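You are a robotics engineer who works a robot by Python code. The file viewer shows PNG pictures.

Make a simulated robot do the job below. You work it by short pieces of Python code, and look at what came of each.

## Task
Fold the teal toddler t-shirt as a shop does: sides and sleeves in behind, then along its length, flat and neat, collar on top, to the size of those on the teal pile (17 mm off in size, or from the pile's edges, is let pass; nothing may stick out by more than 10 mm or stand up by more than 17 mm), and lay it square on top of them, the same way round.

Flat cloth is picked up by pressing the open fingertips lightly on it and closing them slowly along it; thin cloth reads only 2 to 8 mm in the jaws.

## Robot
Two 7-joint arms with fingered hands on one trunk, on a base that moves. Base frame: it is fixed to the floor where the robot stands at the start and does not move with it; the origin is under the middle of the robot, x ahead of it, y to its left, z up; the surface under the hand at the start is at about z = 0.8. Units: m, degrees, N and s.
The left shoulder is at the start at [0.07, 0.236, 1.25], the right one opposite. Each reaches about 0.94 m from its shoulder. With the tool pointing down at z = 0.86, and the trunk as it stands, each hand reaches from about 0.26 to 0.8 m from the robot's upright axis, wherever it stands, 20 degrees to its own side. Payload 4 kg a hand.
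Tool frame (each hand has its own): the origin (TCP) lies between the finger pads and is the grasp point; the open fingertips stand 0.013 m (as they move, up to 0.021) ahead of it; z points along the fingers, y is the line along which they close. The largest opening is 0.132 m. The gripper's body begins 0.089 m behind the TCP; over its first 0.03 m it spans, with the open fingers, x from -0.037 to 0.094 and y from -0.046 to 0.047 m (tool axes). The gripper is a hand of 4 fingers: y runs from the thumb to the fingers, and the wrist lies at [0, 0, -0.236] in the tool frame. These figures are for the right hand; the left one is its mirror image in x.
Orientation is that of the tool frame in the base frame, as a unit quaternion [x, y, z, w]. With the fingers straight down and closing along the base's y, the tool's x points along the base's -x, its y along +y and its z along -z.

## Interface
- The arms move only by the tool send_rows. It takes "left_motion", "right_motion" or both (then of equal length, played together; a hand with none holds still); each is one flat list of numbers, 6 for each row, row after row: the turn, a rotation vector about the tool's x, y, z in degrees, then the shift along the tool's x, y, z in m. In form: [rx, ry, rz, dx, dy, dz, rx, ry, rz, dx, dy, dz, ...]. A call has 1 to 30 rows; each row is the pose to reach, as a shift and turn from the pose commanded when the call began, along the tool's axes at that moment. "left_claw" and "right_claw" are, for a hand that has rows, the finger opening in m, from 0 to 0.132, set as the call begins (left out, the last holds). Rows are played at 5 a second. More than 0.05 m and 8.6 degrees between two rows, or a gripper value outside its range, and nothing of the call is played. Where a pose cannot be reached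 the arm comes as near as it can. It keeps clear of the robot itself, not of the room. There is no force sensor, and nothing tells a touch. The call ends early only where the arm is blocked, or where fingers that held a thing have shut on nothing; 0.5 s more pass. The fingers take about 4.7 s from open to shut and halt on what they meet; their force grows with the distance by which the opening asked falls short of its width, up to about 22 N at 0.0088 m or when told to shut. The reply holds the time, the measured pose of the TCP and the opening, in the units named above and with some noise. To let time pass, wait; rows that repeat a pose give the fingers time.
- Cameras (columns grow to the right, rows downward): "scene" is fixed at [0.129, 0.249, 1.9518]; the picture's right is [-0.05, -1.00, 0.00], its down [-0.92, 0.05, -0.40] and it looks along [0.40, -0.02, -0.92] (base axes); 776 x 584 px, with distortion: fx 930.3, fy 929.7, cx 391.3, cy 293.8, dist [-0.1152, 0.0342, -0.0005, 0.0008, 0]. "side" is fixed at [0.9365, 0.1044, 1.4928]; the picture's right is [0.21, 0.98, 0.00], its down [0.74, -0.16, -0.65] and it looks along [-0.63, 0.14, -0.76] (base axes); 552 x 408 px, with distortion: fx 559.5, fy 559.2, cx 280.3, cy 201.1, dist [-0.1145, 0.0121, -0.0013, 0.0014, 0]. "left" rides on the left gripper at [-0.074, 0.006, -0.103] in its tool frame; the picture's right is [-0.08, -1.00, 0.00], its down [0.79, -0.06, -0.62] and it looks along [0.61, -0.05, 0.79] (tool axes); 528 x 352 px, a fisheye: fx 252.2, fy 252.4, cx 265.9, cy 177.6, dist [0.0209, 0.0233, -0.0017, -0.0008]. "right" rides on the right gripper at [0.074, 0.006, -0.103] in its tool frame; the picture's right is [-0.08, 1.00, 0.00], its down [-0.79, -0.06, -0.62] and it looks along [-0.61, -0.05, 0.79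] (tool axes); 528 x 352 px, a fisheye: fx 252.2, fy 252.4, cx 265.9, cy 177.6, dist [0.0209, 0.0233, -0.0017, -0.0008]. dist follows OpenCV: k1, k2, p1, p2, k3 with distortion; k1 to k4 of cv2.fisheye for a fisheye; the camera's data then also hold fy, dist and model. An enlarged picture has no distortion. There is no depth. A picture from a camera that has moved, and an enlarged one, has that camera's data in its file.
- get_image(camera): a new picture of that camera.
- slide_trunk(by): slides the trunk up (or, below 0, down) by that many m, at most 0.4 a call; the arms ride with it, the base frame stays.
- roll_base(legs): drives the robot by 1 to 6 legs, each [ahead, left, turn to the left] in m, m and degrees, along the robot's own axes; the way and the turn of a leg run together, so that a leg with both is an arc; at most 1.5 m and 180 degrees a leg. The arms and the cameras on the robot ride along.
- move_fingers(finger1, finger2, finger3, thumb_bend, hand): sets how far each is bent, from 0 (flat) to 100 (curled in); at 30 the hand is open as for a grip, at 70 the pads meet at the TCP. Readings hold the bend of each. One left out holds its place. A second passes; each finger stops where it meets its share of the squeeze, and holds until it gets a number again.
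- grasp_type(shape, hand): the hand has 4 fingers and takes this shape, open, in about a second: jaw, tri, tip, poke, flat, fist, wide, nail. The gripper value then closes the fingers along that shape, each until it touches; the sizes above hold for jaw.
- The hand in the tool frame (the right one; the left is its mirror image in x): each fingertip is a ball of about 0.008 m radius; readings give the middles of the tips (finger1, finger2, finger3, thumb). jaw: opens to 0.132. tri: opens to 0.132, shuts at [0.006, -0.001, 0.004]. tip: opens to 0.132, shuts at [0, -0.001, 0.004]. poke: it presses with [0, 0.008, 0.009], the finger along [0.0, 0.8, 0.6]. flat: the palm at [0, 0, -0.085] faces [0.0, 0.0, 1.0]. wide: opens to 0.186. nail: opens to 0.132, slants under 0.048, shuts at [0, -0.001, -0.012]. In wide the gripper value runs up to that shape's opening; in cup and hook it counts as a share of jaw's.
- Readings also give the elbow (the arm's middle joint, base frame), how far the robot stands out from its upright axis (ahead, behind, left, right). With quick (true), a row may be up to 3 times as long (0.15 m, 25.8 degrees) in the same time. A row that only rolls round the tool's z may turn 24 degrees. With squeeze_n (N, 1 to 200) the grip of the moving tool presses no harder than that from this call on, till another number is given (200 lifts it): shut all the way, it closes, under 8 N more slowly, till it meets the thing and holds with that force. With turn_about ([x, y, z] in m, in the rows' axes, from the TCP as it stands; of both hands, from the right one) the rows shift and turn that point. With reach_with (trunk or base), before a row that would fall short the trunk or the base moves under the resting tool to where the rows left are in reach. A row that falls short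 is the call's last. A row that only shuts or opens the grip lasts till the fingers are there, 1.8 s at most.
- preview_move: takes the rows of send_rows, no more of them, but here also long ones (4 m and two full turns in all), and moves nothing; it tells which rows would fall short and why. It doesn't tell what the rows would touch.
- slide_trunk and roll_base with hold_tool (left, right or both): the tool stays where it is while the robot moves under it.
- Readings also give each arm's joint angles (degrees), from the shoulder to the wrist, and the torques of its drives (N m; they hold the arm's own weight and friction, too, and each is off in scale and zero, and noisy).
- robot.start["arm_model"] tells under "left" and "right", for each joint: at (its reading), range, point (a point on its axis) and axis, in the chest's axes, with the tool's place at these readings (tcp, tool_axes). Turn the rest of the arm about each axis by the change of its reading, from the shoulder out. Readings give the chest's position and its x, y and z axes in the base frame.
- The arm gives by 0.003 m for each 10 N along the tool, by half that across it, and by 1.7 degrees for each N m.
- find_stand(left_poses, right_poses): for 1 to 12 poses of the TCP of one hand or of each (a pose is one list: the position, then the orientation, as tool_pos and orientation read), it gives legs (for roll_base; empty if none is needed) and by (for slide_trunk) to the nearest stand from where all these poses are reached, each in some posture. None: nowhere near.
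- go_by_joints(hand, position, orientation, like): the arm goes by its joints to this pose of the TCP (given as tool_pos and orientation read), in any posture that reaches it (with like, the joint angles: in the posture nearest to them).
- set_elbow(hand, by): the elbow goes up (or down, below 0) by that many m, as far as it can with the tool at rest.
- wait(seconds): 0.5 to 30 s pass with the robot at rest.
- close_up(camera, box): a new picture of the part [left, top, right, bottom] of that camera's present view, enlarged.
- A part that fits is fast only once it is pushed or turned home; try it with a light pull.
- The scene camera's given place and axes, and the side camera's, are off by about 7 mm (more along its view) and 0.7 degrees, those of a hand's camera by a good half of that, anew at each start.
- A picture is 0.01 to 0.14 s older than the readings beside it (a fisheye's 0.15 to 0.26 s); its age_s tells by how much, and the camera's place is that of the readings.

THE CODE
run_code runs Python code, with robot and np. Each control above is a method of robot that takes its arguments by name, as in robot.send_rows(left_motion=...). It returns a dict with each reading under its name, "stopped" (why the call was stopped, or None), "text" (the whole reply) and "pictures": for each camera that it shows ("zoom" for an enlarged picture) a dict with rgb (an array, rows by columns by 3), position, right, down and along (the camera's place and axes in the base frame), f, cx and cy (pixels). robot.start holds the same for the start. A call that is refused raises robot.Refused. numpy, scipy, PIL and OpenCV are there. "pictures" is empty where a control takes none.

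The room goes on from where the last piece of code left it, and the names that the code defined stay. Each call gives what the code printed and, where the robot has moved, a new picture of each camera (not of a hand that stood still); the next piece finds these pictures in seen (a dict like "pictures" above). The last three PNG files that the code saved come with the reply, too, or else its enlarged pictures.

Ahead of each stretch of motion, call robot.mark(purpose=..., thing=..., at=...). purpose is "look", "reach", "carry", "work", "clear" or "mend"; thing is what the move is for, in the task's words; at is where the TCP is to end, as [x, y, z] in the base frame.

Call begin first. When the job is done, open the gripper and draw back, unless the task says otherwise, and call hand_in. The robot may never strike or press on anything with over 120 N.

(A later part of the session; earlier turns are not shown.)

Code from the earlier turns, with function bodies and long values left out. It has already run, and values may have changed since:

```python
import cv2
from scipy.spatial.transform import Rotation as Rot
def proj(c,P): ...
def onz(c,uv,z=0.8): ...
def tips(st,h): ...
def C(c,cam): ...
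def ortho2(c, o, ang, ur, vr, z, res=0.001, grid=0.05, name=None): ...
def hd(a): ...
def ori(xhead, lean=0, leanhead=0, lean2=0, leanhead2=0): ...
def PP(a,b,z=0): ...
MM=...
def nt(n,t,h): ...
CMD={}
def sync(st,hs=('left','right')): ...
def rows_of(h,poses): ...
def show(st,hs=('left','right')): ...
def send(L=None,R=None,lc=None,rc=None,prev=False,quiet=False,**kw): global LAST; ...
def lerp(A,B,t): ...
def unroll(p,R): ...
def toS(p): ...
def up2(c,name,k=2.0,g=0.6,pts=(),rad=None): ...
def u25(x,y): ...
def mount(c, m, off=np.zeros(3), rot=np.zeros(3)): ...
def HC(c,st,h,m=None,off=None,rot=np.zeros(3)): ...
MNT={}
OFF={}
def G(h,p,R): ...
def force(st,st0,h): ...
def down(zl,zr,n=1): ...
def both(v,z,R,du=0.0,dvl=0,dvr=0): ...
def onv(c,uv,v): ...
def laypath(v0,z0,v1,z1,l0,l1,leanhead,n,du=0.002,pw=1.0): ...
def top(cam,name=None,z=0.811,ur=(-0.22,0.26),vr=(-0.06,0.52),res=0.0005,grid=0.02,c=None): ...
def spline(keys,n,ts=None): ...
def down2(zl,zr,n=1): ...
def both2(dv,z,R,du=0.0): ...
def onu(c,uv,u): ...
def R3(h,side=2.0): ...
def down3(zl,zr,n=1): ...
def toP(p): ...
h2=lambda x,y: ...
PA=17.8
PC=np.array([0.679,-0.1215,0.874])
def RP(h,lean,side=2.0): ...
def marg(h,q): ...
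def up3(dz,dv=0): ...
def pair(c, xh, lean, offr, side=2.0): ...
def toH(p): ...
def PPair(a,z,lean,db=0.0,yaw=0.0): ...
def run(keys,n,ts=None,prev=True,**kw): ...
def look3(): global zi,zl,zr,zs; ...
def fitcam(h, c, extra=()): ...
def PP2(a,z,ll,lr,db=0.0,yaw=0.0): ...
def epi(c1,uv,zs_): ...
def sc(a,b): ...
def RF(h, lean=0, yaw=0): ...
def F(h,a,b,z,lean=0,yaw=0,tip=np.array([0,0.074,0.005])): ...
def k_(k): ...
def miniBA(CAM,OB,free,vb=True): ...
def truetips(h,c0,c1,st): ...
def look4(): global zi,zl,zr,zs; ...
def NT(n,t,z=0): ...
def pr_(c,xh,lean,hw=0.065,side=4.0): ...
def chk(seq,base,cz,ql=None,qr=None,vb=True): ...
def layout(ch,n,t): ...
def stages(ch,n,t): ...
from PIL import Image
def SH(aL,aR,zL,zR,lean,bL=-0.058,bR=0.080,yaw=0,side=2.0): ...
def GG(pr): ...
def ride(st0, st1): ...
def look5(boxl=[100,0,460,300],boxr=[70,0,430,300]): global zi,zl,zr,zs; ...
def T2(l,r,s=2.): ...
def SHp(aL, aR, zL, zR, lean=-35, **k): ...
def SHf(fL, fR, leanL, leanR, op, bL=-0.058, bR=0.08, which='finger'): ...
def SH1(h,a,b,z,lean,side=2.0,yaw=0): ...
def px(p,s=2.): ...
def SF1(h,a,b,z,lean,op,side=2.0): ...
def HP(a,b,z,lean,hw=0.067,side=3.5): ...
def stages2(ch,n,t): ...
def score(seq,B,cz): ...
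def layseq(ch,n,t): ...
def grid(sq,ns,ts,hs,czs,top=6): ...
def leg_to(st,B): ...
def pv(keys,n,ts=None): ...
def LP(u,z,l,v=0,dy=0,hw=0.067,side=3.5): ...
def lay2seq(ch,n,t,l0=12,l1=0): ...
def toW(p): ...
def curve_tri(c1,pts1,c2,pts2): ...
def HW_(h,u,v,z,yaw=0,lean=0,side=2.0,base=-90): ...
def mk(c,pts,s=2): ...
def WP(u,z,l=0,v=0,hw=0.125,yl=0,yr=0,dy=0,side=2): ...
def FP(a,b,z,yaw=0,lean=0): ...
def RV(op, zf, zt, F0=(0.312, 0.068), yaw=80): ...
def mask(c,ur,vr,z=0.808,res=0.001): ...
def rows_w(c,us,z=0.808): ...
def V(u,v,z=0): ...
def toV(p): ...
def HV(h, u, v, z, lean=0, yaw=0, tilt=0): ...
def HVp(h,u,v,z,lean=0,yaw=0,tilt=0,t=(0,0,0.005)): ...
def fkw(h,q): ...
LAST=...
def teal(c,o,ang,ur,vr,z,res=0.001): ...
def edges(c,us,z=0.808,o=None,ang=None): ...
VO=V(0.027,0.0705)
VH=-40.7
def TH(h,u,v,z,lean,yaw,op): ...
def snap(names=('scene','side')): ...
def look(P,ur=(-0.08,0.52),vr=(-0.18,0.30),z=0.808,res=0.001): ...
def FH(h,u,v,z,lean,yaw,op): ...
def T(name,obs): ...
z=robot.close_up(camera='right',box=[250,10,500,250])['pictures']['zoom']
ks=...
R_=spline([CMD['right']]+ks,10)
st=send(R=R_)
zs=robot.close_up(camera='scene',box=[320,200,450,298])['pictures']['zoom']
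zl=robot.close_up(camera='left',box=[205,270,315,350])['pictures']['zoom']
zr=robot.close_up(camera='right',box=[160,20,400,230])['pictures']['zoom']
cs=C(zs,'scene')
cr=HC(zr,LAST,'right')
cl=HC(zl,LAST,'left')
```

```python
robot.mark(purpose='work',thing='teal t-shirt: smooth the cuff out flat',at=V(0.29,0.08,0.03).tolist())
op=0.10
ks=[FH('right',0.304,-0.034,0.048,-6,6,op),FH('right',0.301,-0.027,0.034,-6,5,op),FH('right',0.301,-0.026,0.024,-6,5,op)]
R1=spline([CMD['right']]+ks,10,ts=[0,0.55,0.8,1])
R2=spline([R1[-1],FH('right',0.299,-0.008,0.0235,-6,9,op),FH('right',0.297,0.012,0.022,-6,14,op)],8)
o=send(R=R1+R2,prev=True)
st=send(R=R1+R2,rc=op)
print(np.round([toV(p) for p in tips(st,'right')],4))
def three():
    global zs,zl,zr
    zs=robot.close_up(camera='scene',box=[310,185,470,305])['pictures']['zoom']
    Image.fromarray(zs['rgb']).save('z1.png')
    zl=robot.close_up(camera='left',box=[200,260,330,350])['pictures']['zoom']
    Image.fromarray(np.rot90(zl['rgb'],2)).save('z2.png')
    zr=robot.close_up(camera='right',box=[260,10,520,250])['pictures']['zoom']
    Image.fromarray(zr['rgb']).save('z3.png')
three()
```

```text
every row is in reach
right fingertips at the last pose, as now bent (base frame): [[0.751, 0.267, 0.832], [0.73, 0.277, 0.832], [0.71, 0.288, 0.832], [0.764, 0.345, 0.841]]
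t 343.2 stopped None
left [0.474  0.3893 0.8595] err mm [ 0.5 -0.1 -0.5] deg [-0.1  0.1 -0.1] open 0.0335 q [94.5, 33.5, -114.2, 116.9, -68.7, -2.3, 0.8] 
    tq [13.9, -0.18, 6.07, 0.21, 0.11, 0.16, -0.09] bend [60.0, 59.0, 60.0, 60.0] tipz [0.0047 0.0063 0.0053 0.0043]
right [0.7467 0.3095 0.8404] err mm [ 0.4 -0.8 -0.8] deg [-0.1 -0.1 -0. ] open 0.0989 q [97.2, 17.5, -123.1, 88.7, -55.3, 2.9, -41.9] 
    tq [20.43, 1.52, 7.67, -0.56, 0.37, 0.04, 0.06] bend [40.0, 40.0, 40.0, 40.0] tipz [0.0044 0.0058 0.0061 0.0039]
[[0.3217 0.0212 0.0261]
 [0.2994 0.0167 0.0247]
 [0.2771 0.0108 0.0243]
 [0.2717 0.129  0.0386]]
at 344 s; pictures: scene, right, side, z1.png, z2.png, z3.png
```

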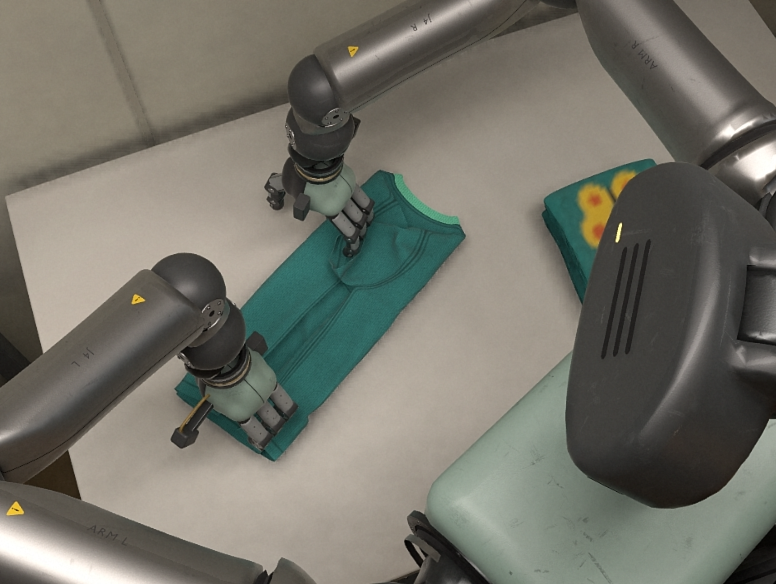

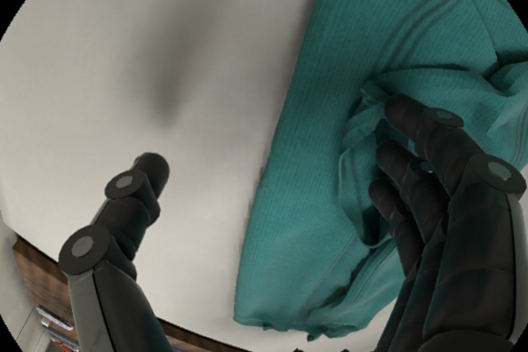

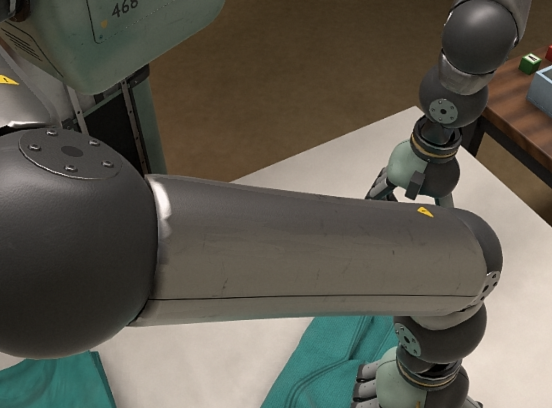

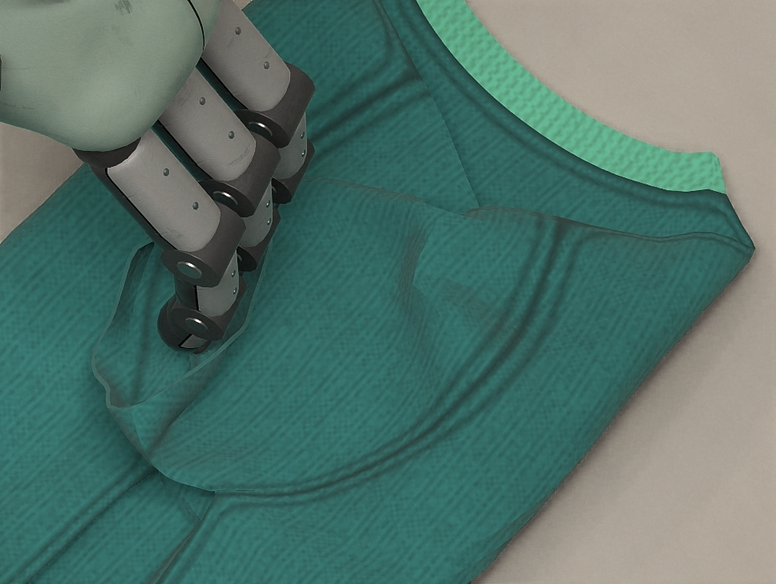

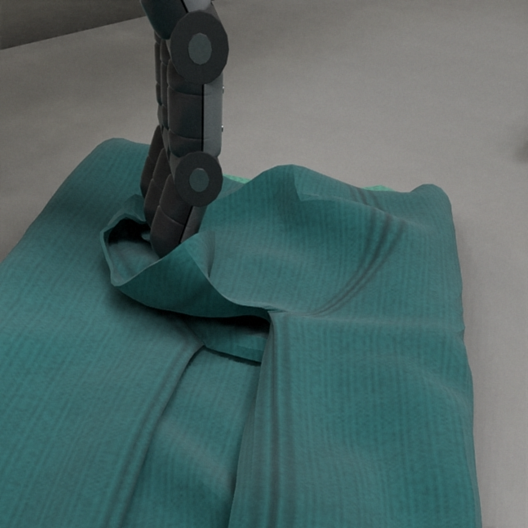

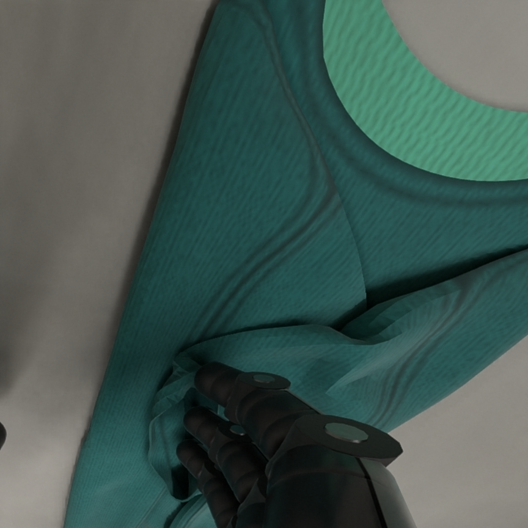

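```python
R2=spline([CMD['right'],FH('right',0.293,0.028,0.0205,-6,18,op),FH('right',0.288,0.043,0.0205,-6,20,op),FH('right',0.284,0.056,0.030,-6,20,op)],9)
o=send(R=R2,prev=True)
st=send(R=R2)
print(np.round([toV(p) for p in tips(st,'right')],4))
three()
```

```text
every row is in reach
right fingertips at the last pose, as now bent (base frame): [[0.762, 0.293, 0.838], [0.74, 0.302, 0.838], [0.719, 0.309, 0.837], [0.781, 0.41, 0.851]]
t 345.7 stopped None
left [0.4741 0.3892 0.8595] err mm [ 0.6 -0.2 -0.5] deg [-0.1  0.1 -0.1] open 0.0335 q [94.5, 33.5, -114.2, 117.0, -68.7, -2.3, 0.8] 
    tq [13.83, -0.12, 6.09, 0.23, 0.07, 0.14, -0.08] bend [60.0, 59.0, 60.0, 60.0] tipz [0.0047 0.0063 0.0053 0.0043]
right [0.7602 0.3539 0.8488] err mm [ 0.5 -0.6 -0.4] deg [-0.3  0.2  0.1] open 0.0989 q [96.9, 11.3, -123.5, 77.3, -55.0, 9.7, -51.0] 
    tq [22.26, 1.09, 7.16, -1.25, 0.38, -0.04, 0.03] bend [40.0, 40.0, 40.0, 40.0] tipz [0.0044 0.0058 0.0061 0.0039]
[[0.308  0.0678 0.0346]
 [0.2864 0.0609 0.0333]
 [0.2648 0.0526 0.033 ]
 [0.2469 0.1697 0.0468]]
at 346 s; pictures: scene, right, side, z1.png, z2.png, z3.png
```

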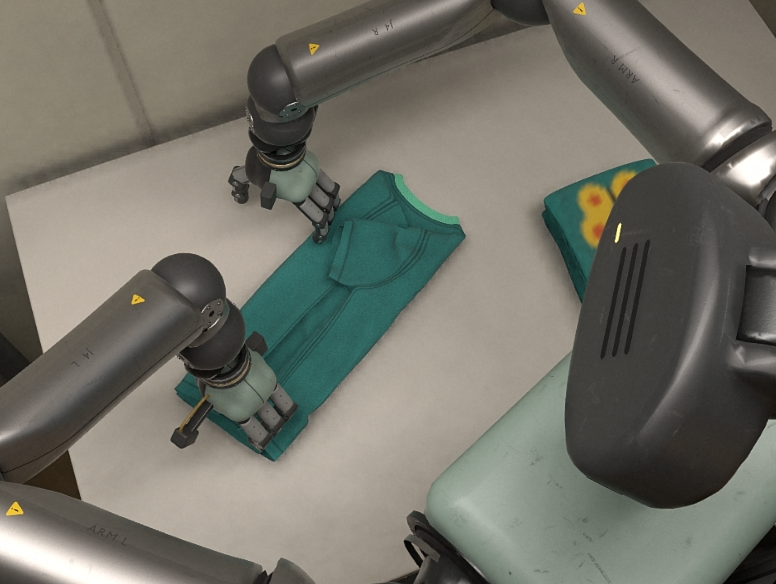

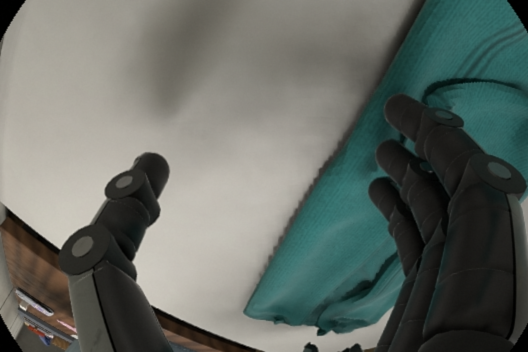

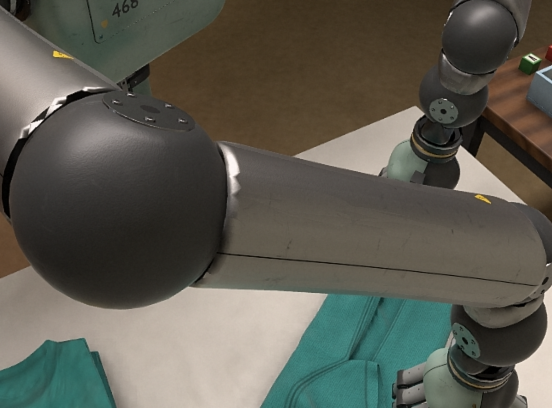

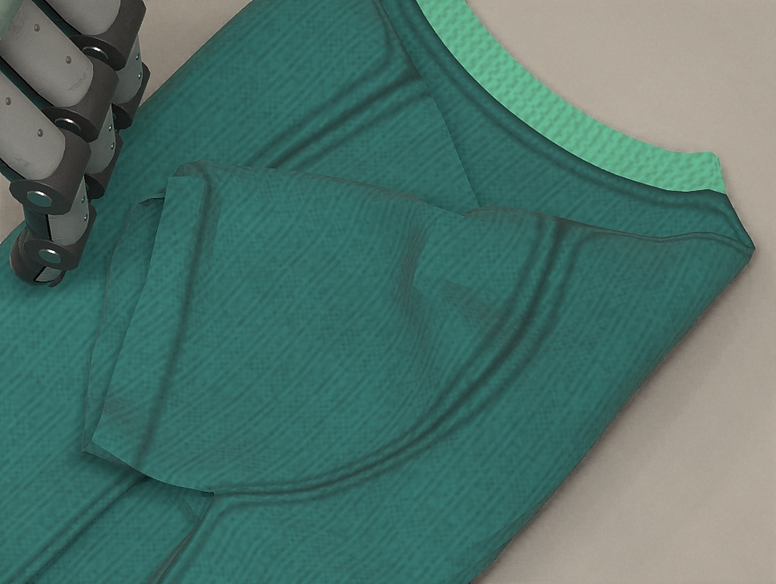

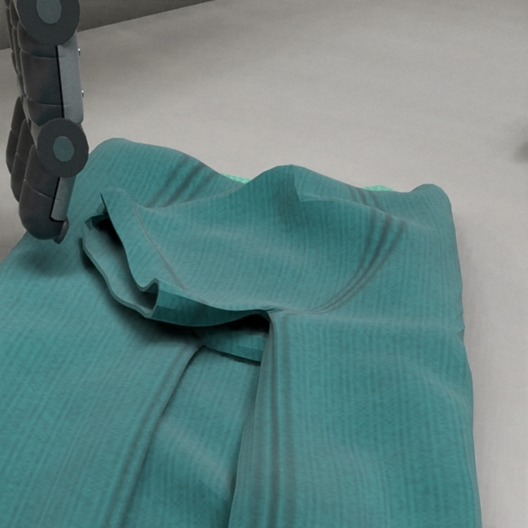

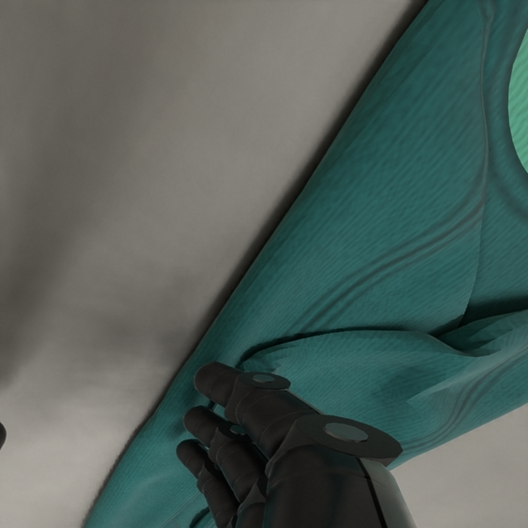

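```python
import time
def PV(u,v,z,lean=0,yaw=0,hw=0.065,side=4): return GG(pr_(V(u,v,z),VH-90+yaw,lean,hw,side))
def PQ(a,b,z,lean=0,yaw=0,hw=0.065,side=4): return GG(pr_(PP(a,b,z),PA-90+yaw,lean,hw,side))
sA=[('hem',PV(0.008,-0.008,0.011)),('up',PV(0.10,-0.01,0.10,5)),('apex',PV(0.21,-0.012,0.20,10))]
sB=[('apex',PV(0.21,-0.012,0.20,10)),('dn',PV(0.32,-0.015,0.10,20)),('lay',PV(0.395,-0.018,0.03,22)),('B0',PV(0.41,-0.018,0.013,10)),('C1',PV(0.36,-0.018,0.30,0))]
sP=[('top',PQ(0.11,0,0.24,0)),('mid',PQ(0,0,0.11,-12)),('end',PQ(-0.10,0,0.03,-28))]
t0=time.time()
r=grid(sA+sB[1:],[0.08,0.14,0.20,0.25],[0.0,0.05,0.10,0.15],[0,10,20],[1.33]);print(r[:8],time.time()-t0)
```

```text
[(-2, 0.0, 0.25, 0.15, 0, 1.33), (-2, 0.0, 0.25, 0.0, 20, 1.33), (-2, 0.0, 0.2, 0.05, 10, 1.33), (-2, 0.0, 0.14, 0.0, 20, 1.33), (-2, 0.0, 0.08, 0.15, 0, 1.33), (-3, 0.0, 0.25, 0.1, 0, 1.33), (-3, 0.0, 0.25, 0.05, 10, 1.33), (-3, 0.0, 0.2, 0.1, 0, 1.33)] 1.476599931716919
at 346 s; pictures: none, as the robot has not moved
```

```python
ns=[0.0,0.05,0.10,0.15,0.20,0.25];ts=[-0.1,-0.05,0.0,0.05,0.10,0.15,0.2];hs=[-10,0,10,20,30]
for nm,s in (('A',sA),('B',sB),('AB',sA+sB[1:])):
    t0=time.time();r=grid(s,ns,ts,hs,[1.27,1.35]);print(nm,r[:10],round(time.time()-t0))
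r=grid(sP,[0.05,0.1,0.15,0.2,0.25],[-0.4,-0.35,-0.3,-0.25,-0.2,-0.1],[0,10,18,30],[1.3,1.38]);print('P',r[:10])
print(MM['left']['rg'],MM['right']['rg'])
print('pile nt',PC@hd(18),PC@hd(108),'hem nt',V(0,0)@hd(18),V(0,0)@hd(108),'sh',V(0.41,-0.018)@hd(18),V(0.41,-0.018)@hd(108), 'base',np.array([0.2472,0.0124,0])@hd(18),np.array([0.2472,0.0124,0])@hd(108))
```

```text
A [(16, 0.157, 0.25, 0.2, 10, 1.35), (14, 0.157, 0.25, 0.2, 10, 1.27), (14, 0.156, 0.2, 0.2, 10, 1.35), (14, 0.156, 0.2, 0.2, 10, 1.27), (12, 0.157, 0.25, 0.15, 20, 1.35), (12, 0.157, 0.25, 0.15, 20, 1.27), (12, 0.154, 0.2, 0.1, 20, 1.35), (11, 0.152, 0.2, 0.1, 20, 1.27), (10, 0.157, 0.2, 0.15, 10, 1.35), (10, 0.154, 0.25, 0.05, 30, 1.35)] 10
B [(7, 0.151, 0.25, -0.05, 0, 1.27), (6, 0.153, 0.25, 0.05, -10, 1.27), (4, 0.156, 0.25, 0.0, -10, 1.27), (3, 0.153, 0.25, 0.0, -10, 1.35), (1, 0.14, 0.25, -0.1, 10, 1.27), (-2, 0.0, 0.2, 0.15, -10, 1.35), (-2, 0.0, 0.2, 0.0, -10, 1.35), (-2, 0.0, 0.15, -0.05, 0, 1.27), (-3, 0.145, 0.25, 0.0, 0, 1.27), (-3, 0.0, 0.25, 0.0, 20, 1.27)] 9
AB [(-2, 0.0, 0.25, 0.05, -10, 1.35), (-2, 0.0, 0.2, 0.15, -10, 1.35), (-2, 0.0, 0.05, 0.15, 20, 1.35), (-2, 0.0, 0.05, -0.05, 30, 1.35), (-3, 0.0, 0.2, 0.05, 0, 1.35), (-4, 0.0, 0.25, -0.05, 20, 1.35), (-4, 0.0, 0.1, 0.15, 30, 1.35), (-4, 0.0, 0.1, 0.0, 20, 1.27), (-4, 0.0, 0.05, 0.2, 20, 1.27), (-4, 0.0, 0.05, -0.05, 30, 1.27)] 11
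P [(20, 0.162, 0.1, -0.3, 18, 1.38), (20, 0.162, 0.1, -0.35, 18, 1.38), (17, 0.162, 0.1, -0.25, 18, 1.38), (17, 0.162, 0.1, -0.25, 10, 1.38), (17, 0.162, 0.1, -0.3, 10, 1.38), (16, 0.162, 0.1, -0.4, 18, 1.38), (16, 0.162, 0.05, -0.3, 18, 1.38), (15, 0.162, 0.1, -0.2, 10, 1.38), (15, 0.162, 0.1, -0.35, 30, 1.38), (15, 0.162, 0.1, -0.4, 30, 1.38)]
[[ -66.  170.]
 [ -23.  147.]
 [-147.  147.]
 [   2.  144.]
 [ -84.   84.]
 [-115.  115.]
 [-172.  172.]] [[ -66.  170.]
 [ -23.  147.]
 [-147.  147.]
 [   2.  144.]
 [ -84.   84.]
 [-115.  115.]
 [-172.  172.]]
pile nt 0.6082218097478531 -0.32537590591045046 hem nt 0.5965960477238428 0.2702689117813261 sh 0.7942186246520511 -0.08941055258695607 base 0.2389329815584113 -0.06459590020742707
at 346 s; pictures: none, as the robot has not moved
```

```python
chk(sB,nt(0.25,-0.05,0),1.27);print()
sB2=[('apex',PV(0.21,-0.012,0.20,0)),('dn',PV(0.32,-0.015,0.10,8)),('lay',PV(0.385,-0.018,0.03,14)),('B0',PV(0.405,-0.018,0.013,10))]
r=grid(sB2,[0.2,0.23,0.26],[-0.15,-0.1,-0.05,0,0.05,0.1],[-15,-8,0,8,16],[1.2,1.27,1.33]);print(r[:14])
for b in r[:2]:
    chk(sB2+[('C1',PV(0.33,-0.04,0.30,-5,10))],nt(*b[2:5]),b[5]);print()
chk(sA+sB2[1:],nt(0.25,0.12,5),1.3);
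```

```text
apex       [ 128.   48. -135.  116.  -75.   23.  -72.] [ 112.  -16. -102.   92.  -60.   22.   64.] err 0 0 marg 7 clr 0.157
dn         [ 107.   20. -135.   84.  -72.   30.  -73.] [  97.   -1. -112.   87.  -51.   21.   45.] err 0 0 marg 12 clr 0.157
lay        [  91.    2. -138.   51.  -75.   38.  -85.] [  91.    2. -120.   76.  -47.   25.   32.] err 0 0 marg 9 clr 0.151
B0         [  92.   14. -127.   66.  -66.   23.  -78.] [  90.   -1. -119.   77.  -53.   13.   33.] err 0 0 marg 18 clr 0.156
C1         [ 133.   31. -131.   99.  -68.   37.  -70.] [ 130.   -6. -111.   92.  -60.   36.   53.] err 0 0 marg 16 clr 0.157

[(15, 0.157, 0.26, 0.1, -8, 1.27), (15, 0.156, 0.26, 0.05, 0, 1.27), (14, 0.157, 0.26, 0.1, -8, 1.2), (14, 0.156, 0.26, 0.05, 0, 1.2), (13, 0.154, 0.26, 0, 8, 1.2), (11, 0.153, 0.26, 0, 8, 1.27), (11, 0.149, 0.26, -0.05, 16, 1.2), (10, 0.157, 0.26, 0.05, -8, 1.2), (10, 0.157, 0.26, 0, 0, 1.2), (10, 0.155, 0.26, -0.05, 8, 1.2), (10, 0.155, 0.23, 0.1, -8, 1.2), (10, 0.15, 0.26, -0.1, 16, 1.2), (9, 0.157, 0.26, 0.1, -15, 1.2), (9, 0.154, 0.23, 0, 0, 1.2)]
apex       [ 126.   47. -127.  123.  -67.   18.  -51.] [ 119.   -8. -107.  106.  -60.   18.   59.] err 0 0 marg 15 clr 0.157
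dn         [ 106.   23. -127.   91.  -64.   22.  -57.] [ 106.    2. -120.   95.  -51.   17.   38.] err 0 0 marg 20 clr 0.157
lay        [  92.    4. -131.   55.  -68.   33.  -70.] [  94.    5. -122.   78.  -52.   22.   20.] err 0 0 marg 16 clr 0.157
B0         [  90.    4. -128.   53.  -66.   29.  -71.] [  91.    5. -121.   75.  -53.   17.   17.] err 0 0 marg 18 clr 0.157
C1         [ 134.   32. -125.  110.  -62.   30.  -37.] [ 134.    5. -114.  105.  -59.   31.   34.] err 0 0 marg 22 clr 0.158

apex       [ 125.   43. -127.  120.  -65.   19.  -58.] [ 119.   -8. -107.  108.  -60.   18.   67.] err 0 0 marg 15 clr 0.157
dn         [ 106.   18. -127.   89.  -64.   23.  -62.] [ 107.    5. -121.  101.  -50.   14.   47.] err 0 0 marg 20 clr 0.157
lay        [  92.   -2. -132.   53.  -69.   34.  -75.] [  94.   12. -122.   87.  -49.   16.   29.] err 0 0 marg 15 clr 0.156
B0         [  89.   -1. -129.   50.  -67.   30.  -76.] [  92.   11. -121.   85.  -52.   12.   27.] err 0 0 marg 17 clr 0.156
C1         [ 133.   29. -123.  108.  -61.   31.  -42.] [ 135.    8. -114.  110.  -59.   30.   44.] err 0 0 marg 23 clr 0.158

hem        [  85.   56. -122.  122.  -59.  -16.  -75.] [  78.  -22. -114.   93.  -70.  -16.   71.] err 0 0 marg 1 clr 0.157
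up         [ 104.   36. -125.  117.  -63.    4.  -59.] [  97.   -5. -111.  110.  -61.   -3.   70.] err 0 0 marg 18 clr 0.157
apex       [ 117.   15. -127.   98.  -64.   31.  -57.] [ 110.   15. -110.  115.  -58.   14.   57.] err 0 0 marg 20 clr 0.157
dn         [  98.   -2. -127.   66.  -65.   30.  -67.] [ 101.   21. -121.  104.  -54.    8.   37.] err 0 0 marg 19 clr 0.157
lay        [  83.  -22. -146.   28.  -64.   48.  -76.] [  90.   25. -121.   87.  -51.   14.   19.] err 18 0 marg 1 clr 0.152
B0         [  81.  -22. -146.   26.  -58.   46.  -73.] [  89.   25. -121.   84.  -52.   10.   17.] err 19 0 marg 1 clr 0.153
at 346 s; pictures: none, as the robot has not moved
```

```python
def mapB(pose,B,cz):
    b0=LAST['robot x, y, heading'];Rz=Rot.from_euler('z',b0[2]-B[2],degrees=True);dz=LAST['chest position'][2]-cz
    return (Rz.apply(pose[0]-[B[0],B[1],0])+[b0[0],b0[1],dz],Rz*pose[1])
def prevAt(B,seq,cz,pre=None):
    L=[mapB(s[1][0],B,cz) for s in seq];R=[mapB(s[1][1],B,cz) for s in seq]
    o=robot.preview_move(left_motion=rows_of('left',L),right_motion=rows_of('right',R))
    return [l for l in o['text'].split('\n') if 'fingertips' not in l]
def legd(n,t): return round(float(np.hypot(n-0.37,t-0.38)),3)
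sA2=[('pre',PV(0.03,-0.008,0.08,hw=0.075)),('hem',PV(0.008,-0.008,0.011)),('up',PV(0.10,-0.01,0.10,0)),('apex',PV(0.21,-0.012,0.20,0))]
for n,t,h,cz in [(0.25,0.045,30,1.3),(0.25,0.045,36,1.3),(0.18,0.085,22,1.3),(0.14,0.12,16,1.3),(0.10,0.135,14,1.33),(0.2,0.07,26,1.3)]:
    print((n,t,h,cz),legd(n,t),score(sA2,nt(n,t,h),cz),prevAt(nt(n,t,h),sA2,cz))
```

```text
(0.25, 0.045, 30, 1.3) 0.356 (np.float64(8.805174670667805), np.float64(0.15627747426040112)) ['every row is in reach']
(0.25, 0.045, 36, 1.3) 0.356 (np.float64(9.232429825542255), np.float64(0.1543112840742515)) ['every row is in reach']
(0.18, 0.085, 22, 1.3) 0.351 (np.float64(11.404946136310112), np.float64(0.15371994677066708)) ['every row is in reach']
(0.14, 0.12, 16, 1.3) 0.347 (np.float64(11.717647126705248), np.float64(0.15169239705045984)) ['every row is in reach']
(0.1, 0.135, 14, 1.33) 0.365 (np.float64(11.464464294621578), np.float64(0.14412736057452835)) ['every row is in reach']
(0.2, 0.07, 26, 1.3) 0.354 (np.float64(11.974964687896932), np.float64(0.15391555317441027)) ['every row is in reach']
at 346 s; pictures: scene, side
```

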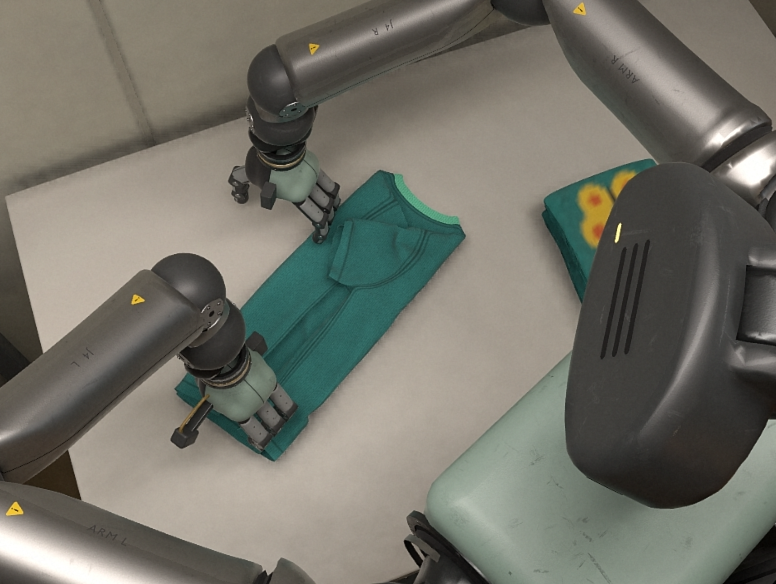

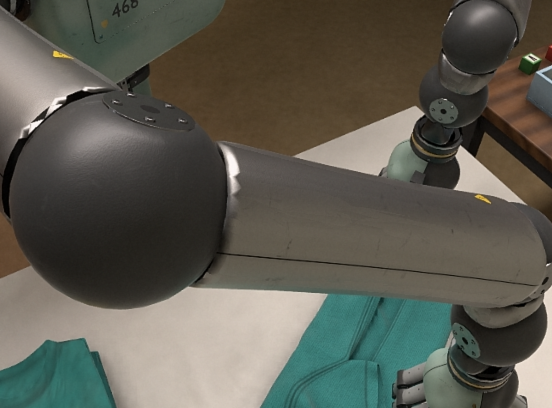

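```python
zs=robot.close_up(camera='scene',box=[310,165,480,300])['pictures']['zoom']
zl=robot.close_up(camera='left',box=[205,270,315,350])['pictures']['zoom']
Image.fromarray(zl['rgb']).save('z2.png');Image.fromarray(zs['rgb']).save('z1.png')
cs=C(zs,'scene');cl=HC(zl,LAST,'left')
ortho2(cs,VO,VH,(0.22,0.45),(-0.10,0.13),0.804+0.02,0.0003,0.02,'o.png');
P=snap(('scene',))
e=edges(C(P['scene'],'scene'),[0.09,0.12,0.15,0.18,0.21,0.24,0.27,0.36,0.39,0.405])
```

```text
u 0.09 far -0.0240 near -0.0915  mid -0.0578 w 0.0675
u 0.12 far 0.0200 near -0.0935  mid -0.0368 w 0.1135
u 0.15 far 0.0760 near -0.0940  mid -0.0090 w 0.1700
u 0.18 far 0.0760 near -0.0955  mid -0.0098 w 0.1715
u 0.21 far 0.0755 near -0.0960  mid -0.0103 w 0.1715
u 0.24 far 0.0745 near -0.0970  mid -0.0113 w 0.1715
u 0.27 far 0.0725 near -0.0955  mid -0.0115 w 0.1680
u 0.36 far 0.0670 near -0.0965  mid -0.0148 w 0.1635
u 0.39 far 0.0640 near -0.0980  mid -0.0170 w 0.1620
u 0.41 far 0.0630 near -0.0980  mid -0.0175 w 0.1610
at 346 s; pictures: z2.png, z1.png, o.png
```

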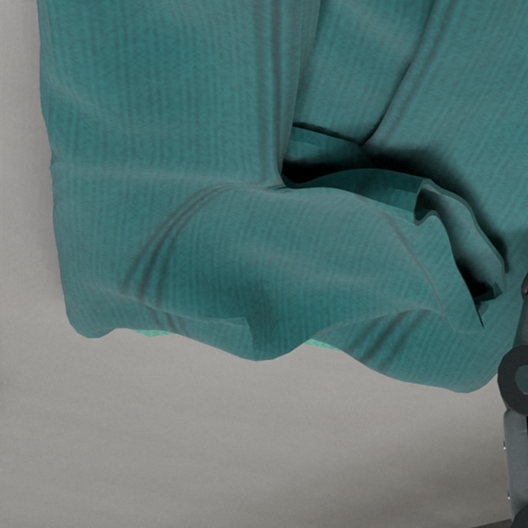

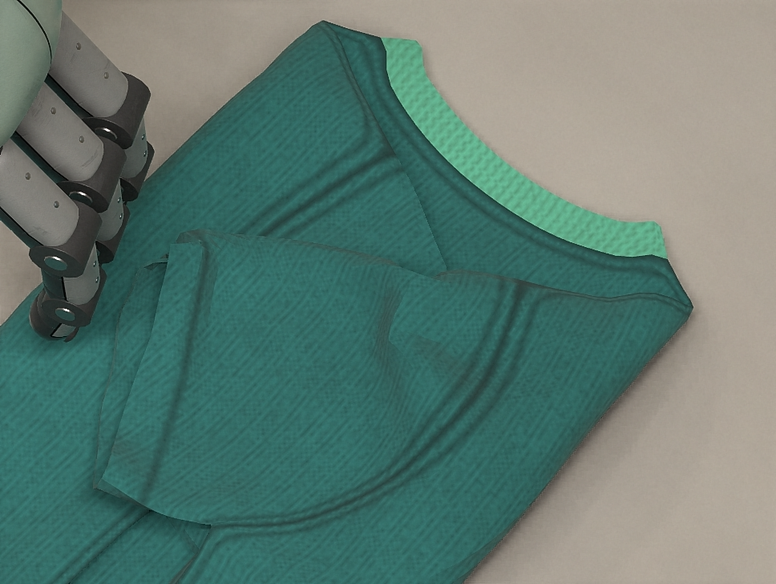

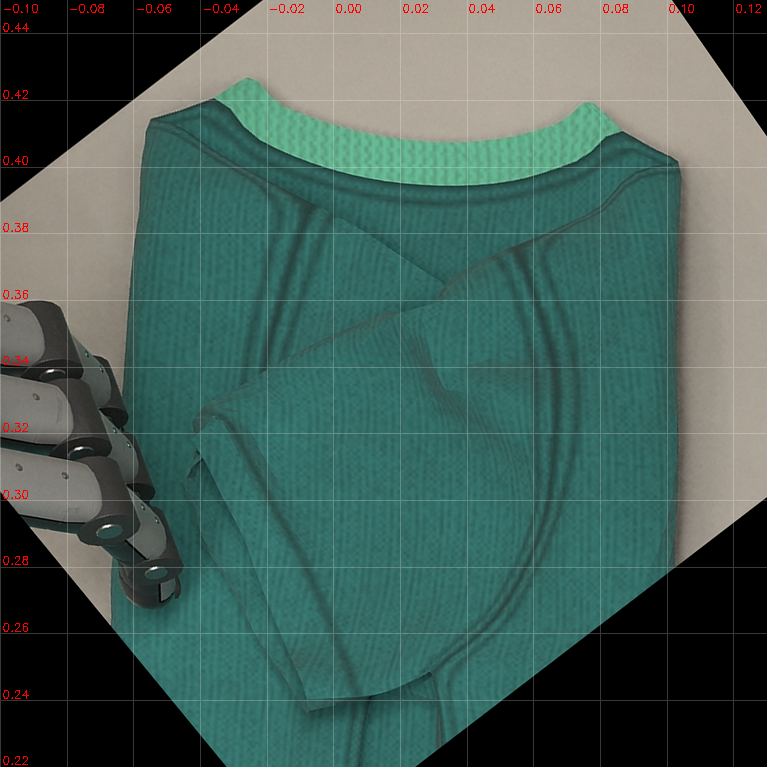

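```python
zs=robot.close_up(camera='scene',box=[160,355,320,475])['pictures']['zoom']
zl=robot.close_up(camera='left',box=[160,30,460,230])['pictures']['zoom']
cs=C(zs,'scene');cl=HC(zl,LAST,'left')
a=ortho2(cs,VO,VH,(-0.03,0.10),(-0.10,0.12),0.804+0.004,0.0003,0.02)
b=ortho2(cl,VO,VH,(-0.03,0.10),(-0.10,0.12),0.804+0.004,0.0003,0.02)
Image.fromarray(np.vstack([a,b])).save('o.png')
```

```text
at 346 s; pictures: o.png
```

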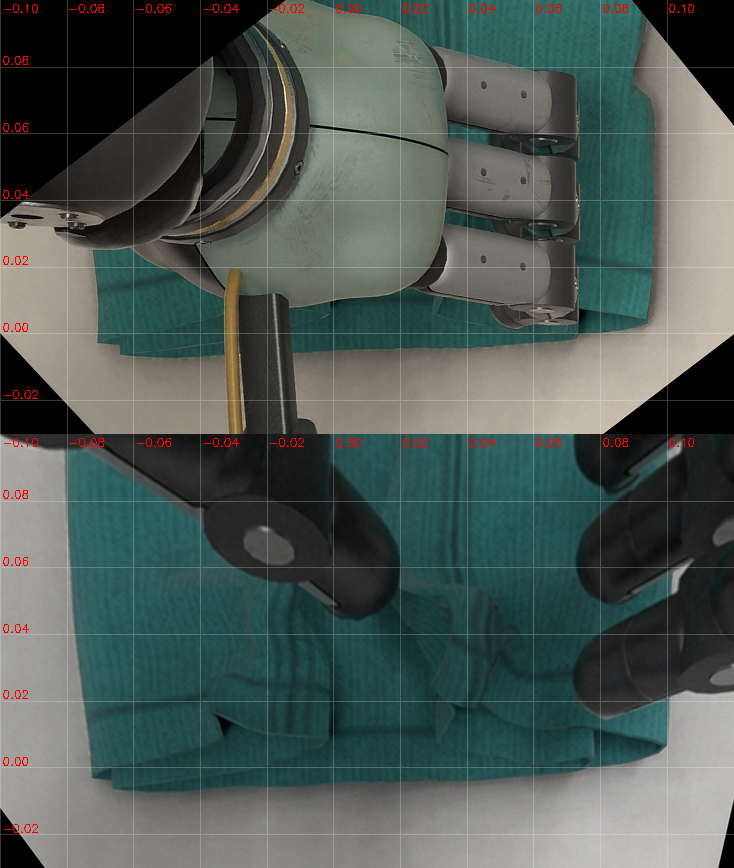

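```python
BA=nt(0.245,0.045,28)
def HU(h,u,v,z,lean=0,yaw=0,side=2.0):
    xh=VH-90+yaw;return G(h,V(u,v,z),ori(xh,lean,xh+90,side,xh+(180 if h=='left' else 0)))
pre=(HU('left',0.0,0.062,0.085,-3,2,4),HU('right',0.006,-0.076,0.085,-3,2,4))
czA=LAST['chest position'][2]
print(prevAt(BA,[('pre',pre),('hem',(HU('left',-0.001,0.056,0.011,-3,2),HU('right',0.006,-0.070,0.010,-3,2))),('up',PV(0.10,-0.01,0.10,0,hw=0.063,side=3)),('apex',PV(0.21,-0.012,0.20,0,hw=0.063,side=3))],czA))
tg=(mapB(pre[0],BA,czA),mapB(pre[1],BA,czA))
print([np.round(toV(t[0]),3) for t in tg],[np.round(toV(CMD[h][0]),3) for h in ('left','right')])
k1=(lerp(CMD['left'],tg[0],0.35),lerp(CMD['right'],tg[1],0.15))
k1=((k1[0][0]*[1,1,0]+[0,0,0.885],k1[0][1]),(k1[1][0]*[1,1,0]+[0,0,0.90],k1[1][1]))
k2=(lerp(CMD['left'],tg[0],0.8),lerp(CMD['right'],tg[1],0.6))
k2=((k2[0][0]*[1,1,0]+[0,0,0.89],k2[0][1]),(k2[1][0]*[1,1,0]+[0,0,0.91],k2[1][1]))
keys=[k1,k2,tg]
print(pv(keys,20,[0,0.27,0.64,1]),leg_to(LAST,BA))
```

```text
['every row is in reach']
[array([-0.008, -0.014,  0.086]), array([ 0.027, -0.142,  0.089])] [array([ 0.026, -0.046,  0.056]), array([0.266, 0.114, 0.045])]
['every row is in reach', 'left fingertips at the last pose, as now bent (base frame): [[0.457, 0.467, 0.881], [0.447, 0.447, 0.882], [0.437, 0.426, 0.885], [0.493, 0.424, 0.887]]'] [0.03620524596429189, 0.10436370209237125, -11.900000000000006]
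at 346 s; pictures: scene, side
```

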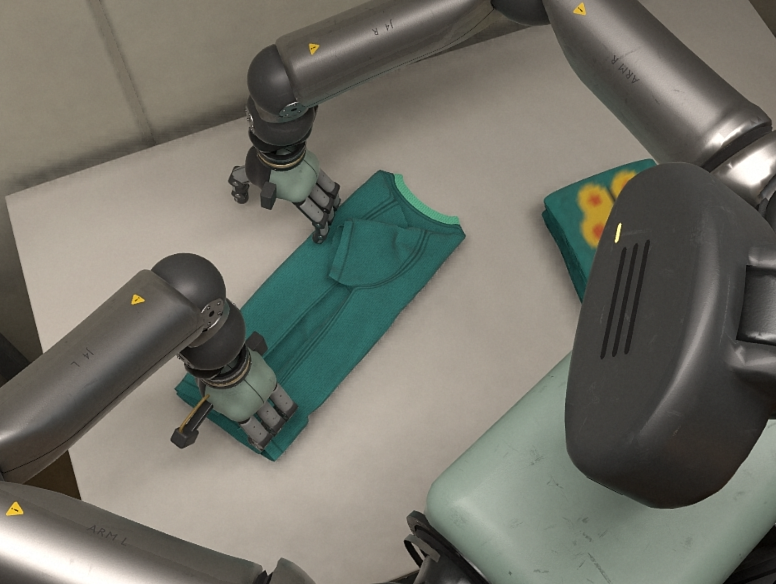

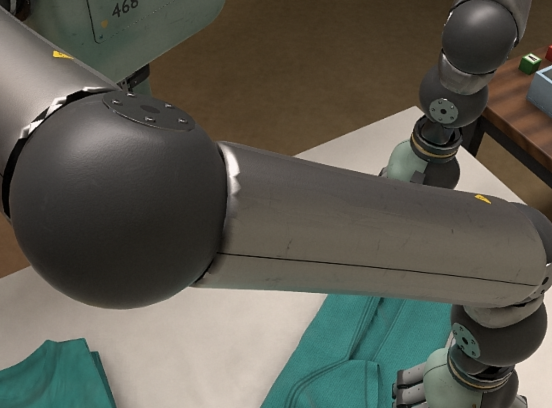

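```python
robot.mark(purpose='reach',thing='hem corners of the teal t-shirt',at=V(0.003,-0.007,0.011).tolist())
st=run(keys,20,[0,0.27,0.64,1],rc=0.034)
if st and not st['stopped']:
    s0=LAST;st=robot.roll_base(legs=[leg_to(LAST,BA)]);print(st['stopped'],st['robot x, y, heading'],BA);LAST=st;ride(s0,st);show(st)
    print([np.round(toV(CMD[h][0]+OFF[h]),4) for h in ('left','right')])
```

```text
t 350.7 stopped None
left [0.4691 0.4358 0.8898] err mm [ 0.9 -0.2  0. ] deg [-0.3  0.1  0.3] open 0.0335 q [103.8, 41.0, -120.5, 117.8, -62.8, 3.1, -82.4] 
    tq [13.29, -2.06, 6.2, -0.75, 0.19, 0.17, -0.04] bend [60.0, 59.0, 60.0, 60.0] tipz [0.0047 0.0063 0.0053 0.0043]
right [0.4119 0.3154 0.8927] err mm [ 0.2 -0.7 -0.5] deg [-0.1  0.1 -0. ] open 0.0341 q [97.5, -15.8, -106.4, 105.4, -73.7, -1.5, 97.1] 
    tq [14.78, 3.01, 8.0, 0.45, 0.22, 0.02, -0.05] bend [60.0, 60.0, 60.0, 60.0] tipz [0.0049 0.0047 0.0052 0.0036]
None [0.2241, 0.121, 27.8] (np.float64(0.219), np.float64(0.119), 28)
left cmd-meas [ 5.3  0.8 -0.1] [ 0.28 -0.23 -0.12]
right cmd-meas [ 5.5  1.4 -0.4] [ 0.04 -0.21 -0.18]
t 352.5 stopped None
left [0.5237 0.4881 0.8889] err mm [-5.3 -0.8  0.1] deg [-0.3  0.2  0.1] open 0.0335 q [103.7, 40.8, -120.6, 117.7, -62.8, 3.1, -82.7] 
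    tq [14.08, -2.07, 6.31, -0.28, 0.12, 0.02, -0.04] bend [60.0, 59.0, 60.0, 60.0] tipz [0.0047 0.0063 0.0053 0.0043]
right [0.4431 0.3821 0.8926] err mm [-5.5 -1.4  0.4] deg [-0.   0.2  0.2] open 0.0341 q [97.5, -15.8, -106.4, 105.5, -73.7, -1.5, 97.2] 
    tq [14.82, 3.05, 8.29, 0.7, 0.23, -0.06, 0.06] bend [60.0, 60.0, 60.0, 60.0] tipz [0.0049 0.0047 0.0052 0.0036]
[array([0.0042, 0.0669, 0.084 ]), array([ 0.0098, -0.0712,  0.084 ])]
at 353 s; pictures: scene, right, left, side
```

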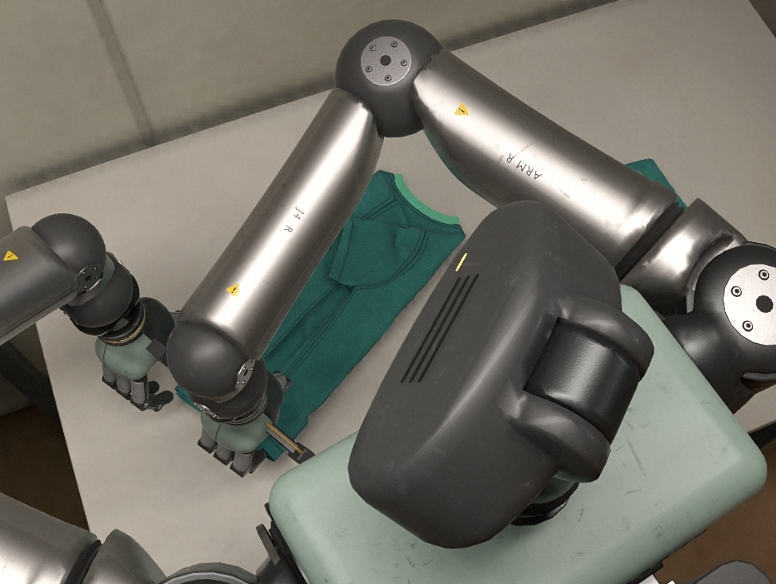

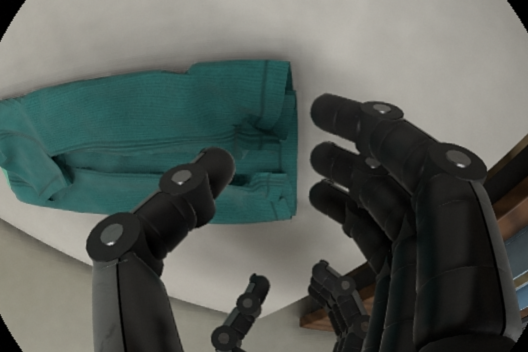

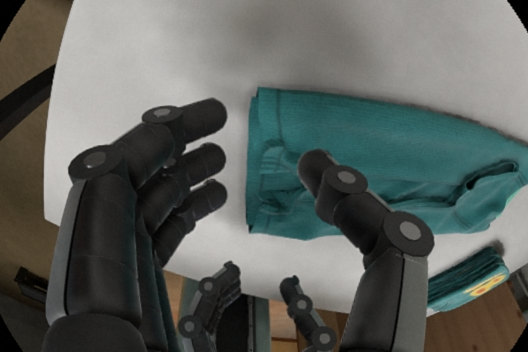

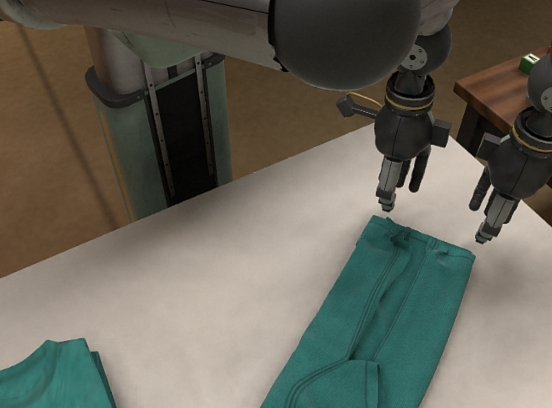

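```python
sync(st)
print([np.round(toV(CMD[h][0]+OFF[h]),4) for h in ('left','right')])
zl=robot.close_up(camera='left',box=[180,50,380,260])['pictures']['zoom']
zr=robot.close_up(camera='right',box=[170,30,370,240])['pictures']['zoom']
cl=HC(zl,LAST,'left');cr=HC(zr,LAST,'right')
a=ortho2(cl,VO,VH,(-0.03,0.10),(-0.10,0.12),0.804+0.004,0.0003,0.02)
b=ortho2(cr,VO,VH,(-0.03,0.10),(-0.10,0.12),0.804+0.004,0.0003,0.02)
Image.fromarray(np.vstack([a,b])).save('o.png')
```

```text
[array([0.0007, 0.0628, 0.0841]), array([ 0.0065, -0.0758,  0.0844])]
at 353 s; pictures: o.png
```

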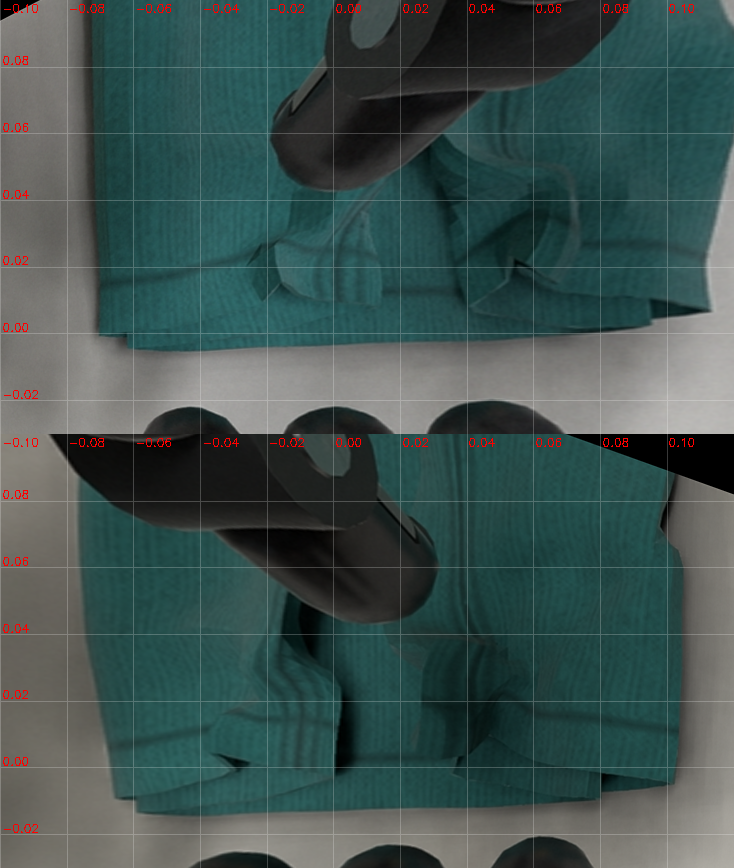

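```python
def ovl(c,pts,rad=0.008):
    im=np.ascontiguousarray(c['rgb']).copy()
    for p in pts:
        uv=proj(c,p);d=np.linalg.norm(p-c['position']);e=np.cross(p-c['position'],[0.3,0.5,0.8]);e/=np.linalg.norm(e)
        r=np.linalg.norm(proj(c,p+e*rad)-uv);cv2.circle(im,(int(round(uv[0])),int(round(uv[1]))),int(round(r)),(255,255,0),1)
    return im
tl=tips(LAST,'left')+OFF['left'];tr_=tips(LAST,'right')+OFF['right']
zl=robot.close_up(camera='left',box=[170,80,370,340])['pictures']['zoom']
zr=robot.close_up(camera='right',box=[170,80,370,340])['pictures']['zoom']
cl=HC(zl,LAST,'left');cr=HC(zr,LAST,'right')
Image.fromarray(np.hstack([ovl(cl,np.vstack([tl,tr_])),ovl(cr,np.vstack([tl,tr_]))])).save('z1.png')
zd=robot.close_up(camera='side',box=[360,150,530,276])['pictures']['zoom']
Image.fromarray(ovl(C(zd,'side'),np.vstack([tl,tr_]))).save('z2.png')
zs=robot.close_up(camera='scene',box=[100,350,290,493])['pictures']['zoom']
Image.fromarray(ovl(C(zs,'scene'),np.vstack([tl,tr_]))).save('z3.png')
print(OFF,MNT)
```

```text
{'right': array([-0.0038, -0.0024, -0.0042]), 'left': array([ 0.0017,  0.0005, -0.0008])} {'right': array([-0.0057, -0.0017,  0.0053,  0.0033,  0.0047, -0.0009]), 'left': array([ 0.0033, -0.0024,  0.0029, -0.003 ,  0.0034, -0.0067])}
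at 353 s; pictures: z1.png, z2.png, z3.png
```

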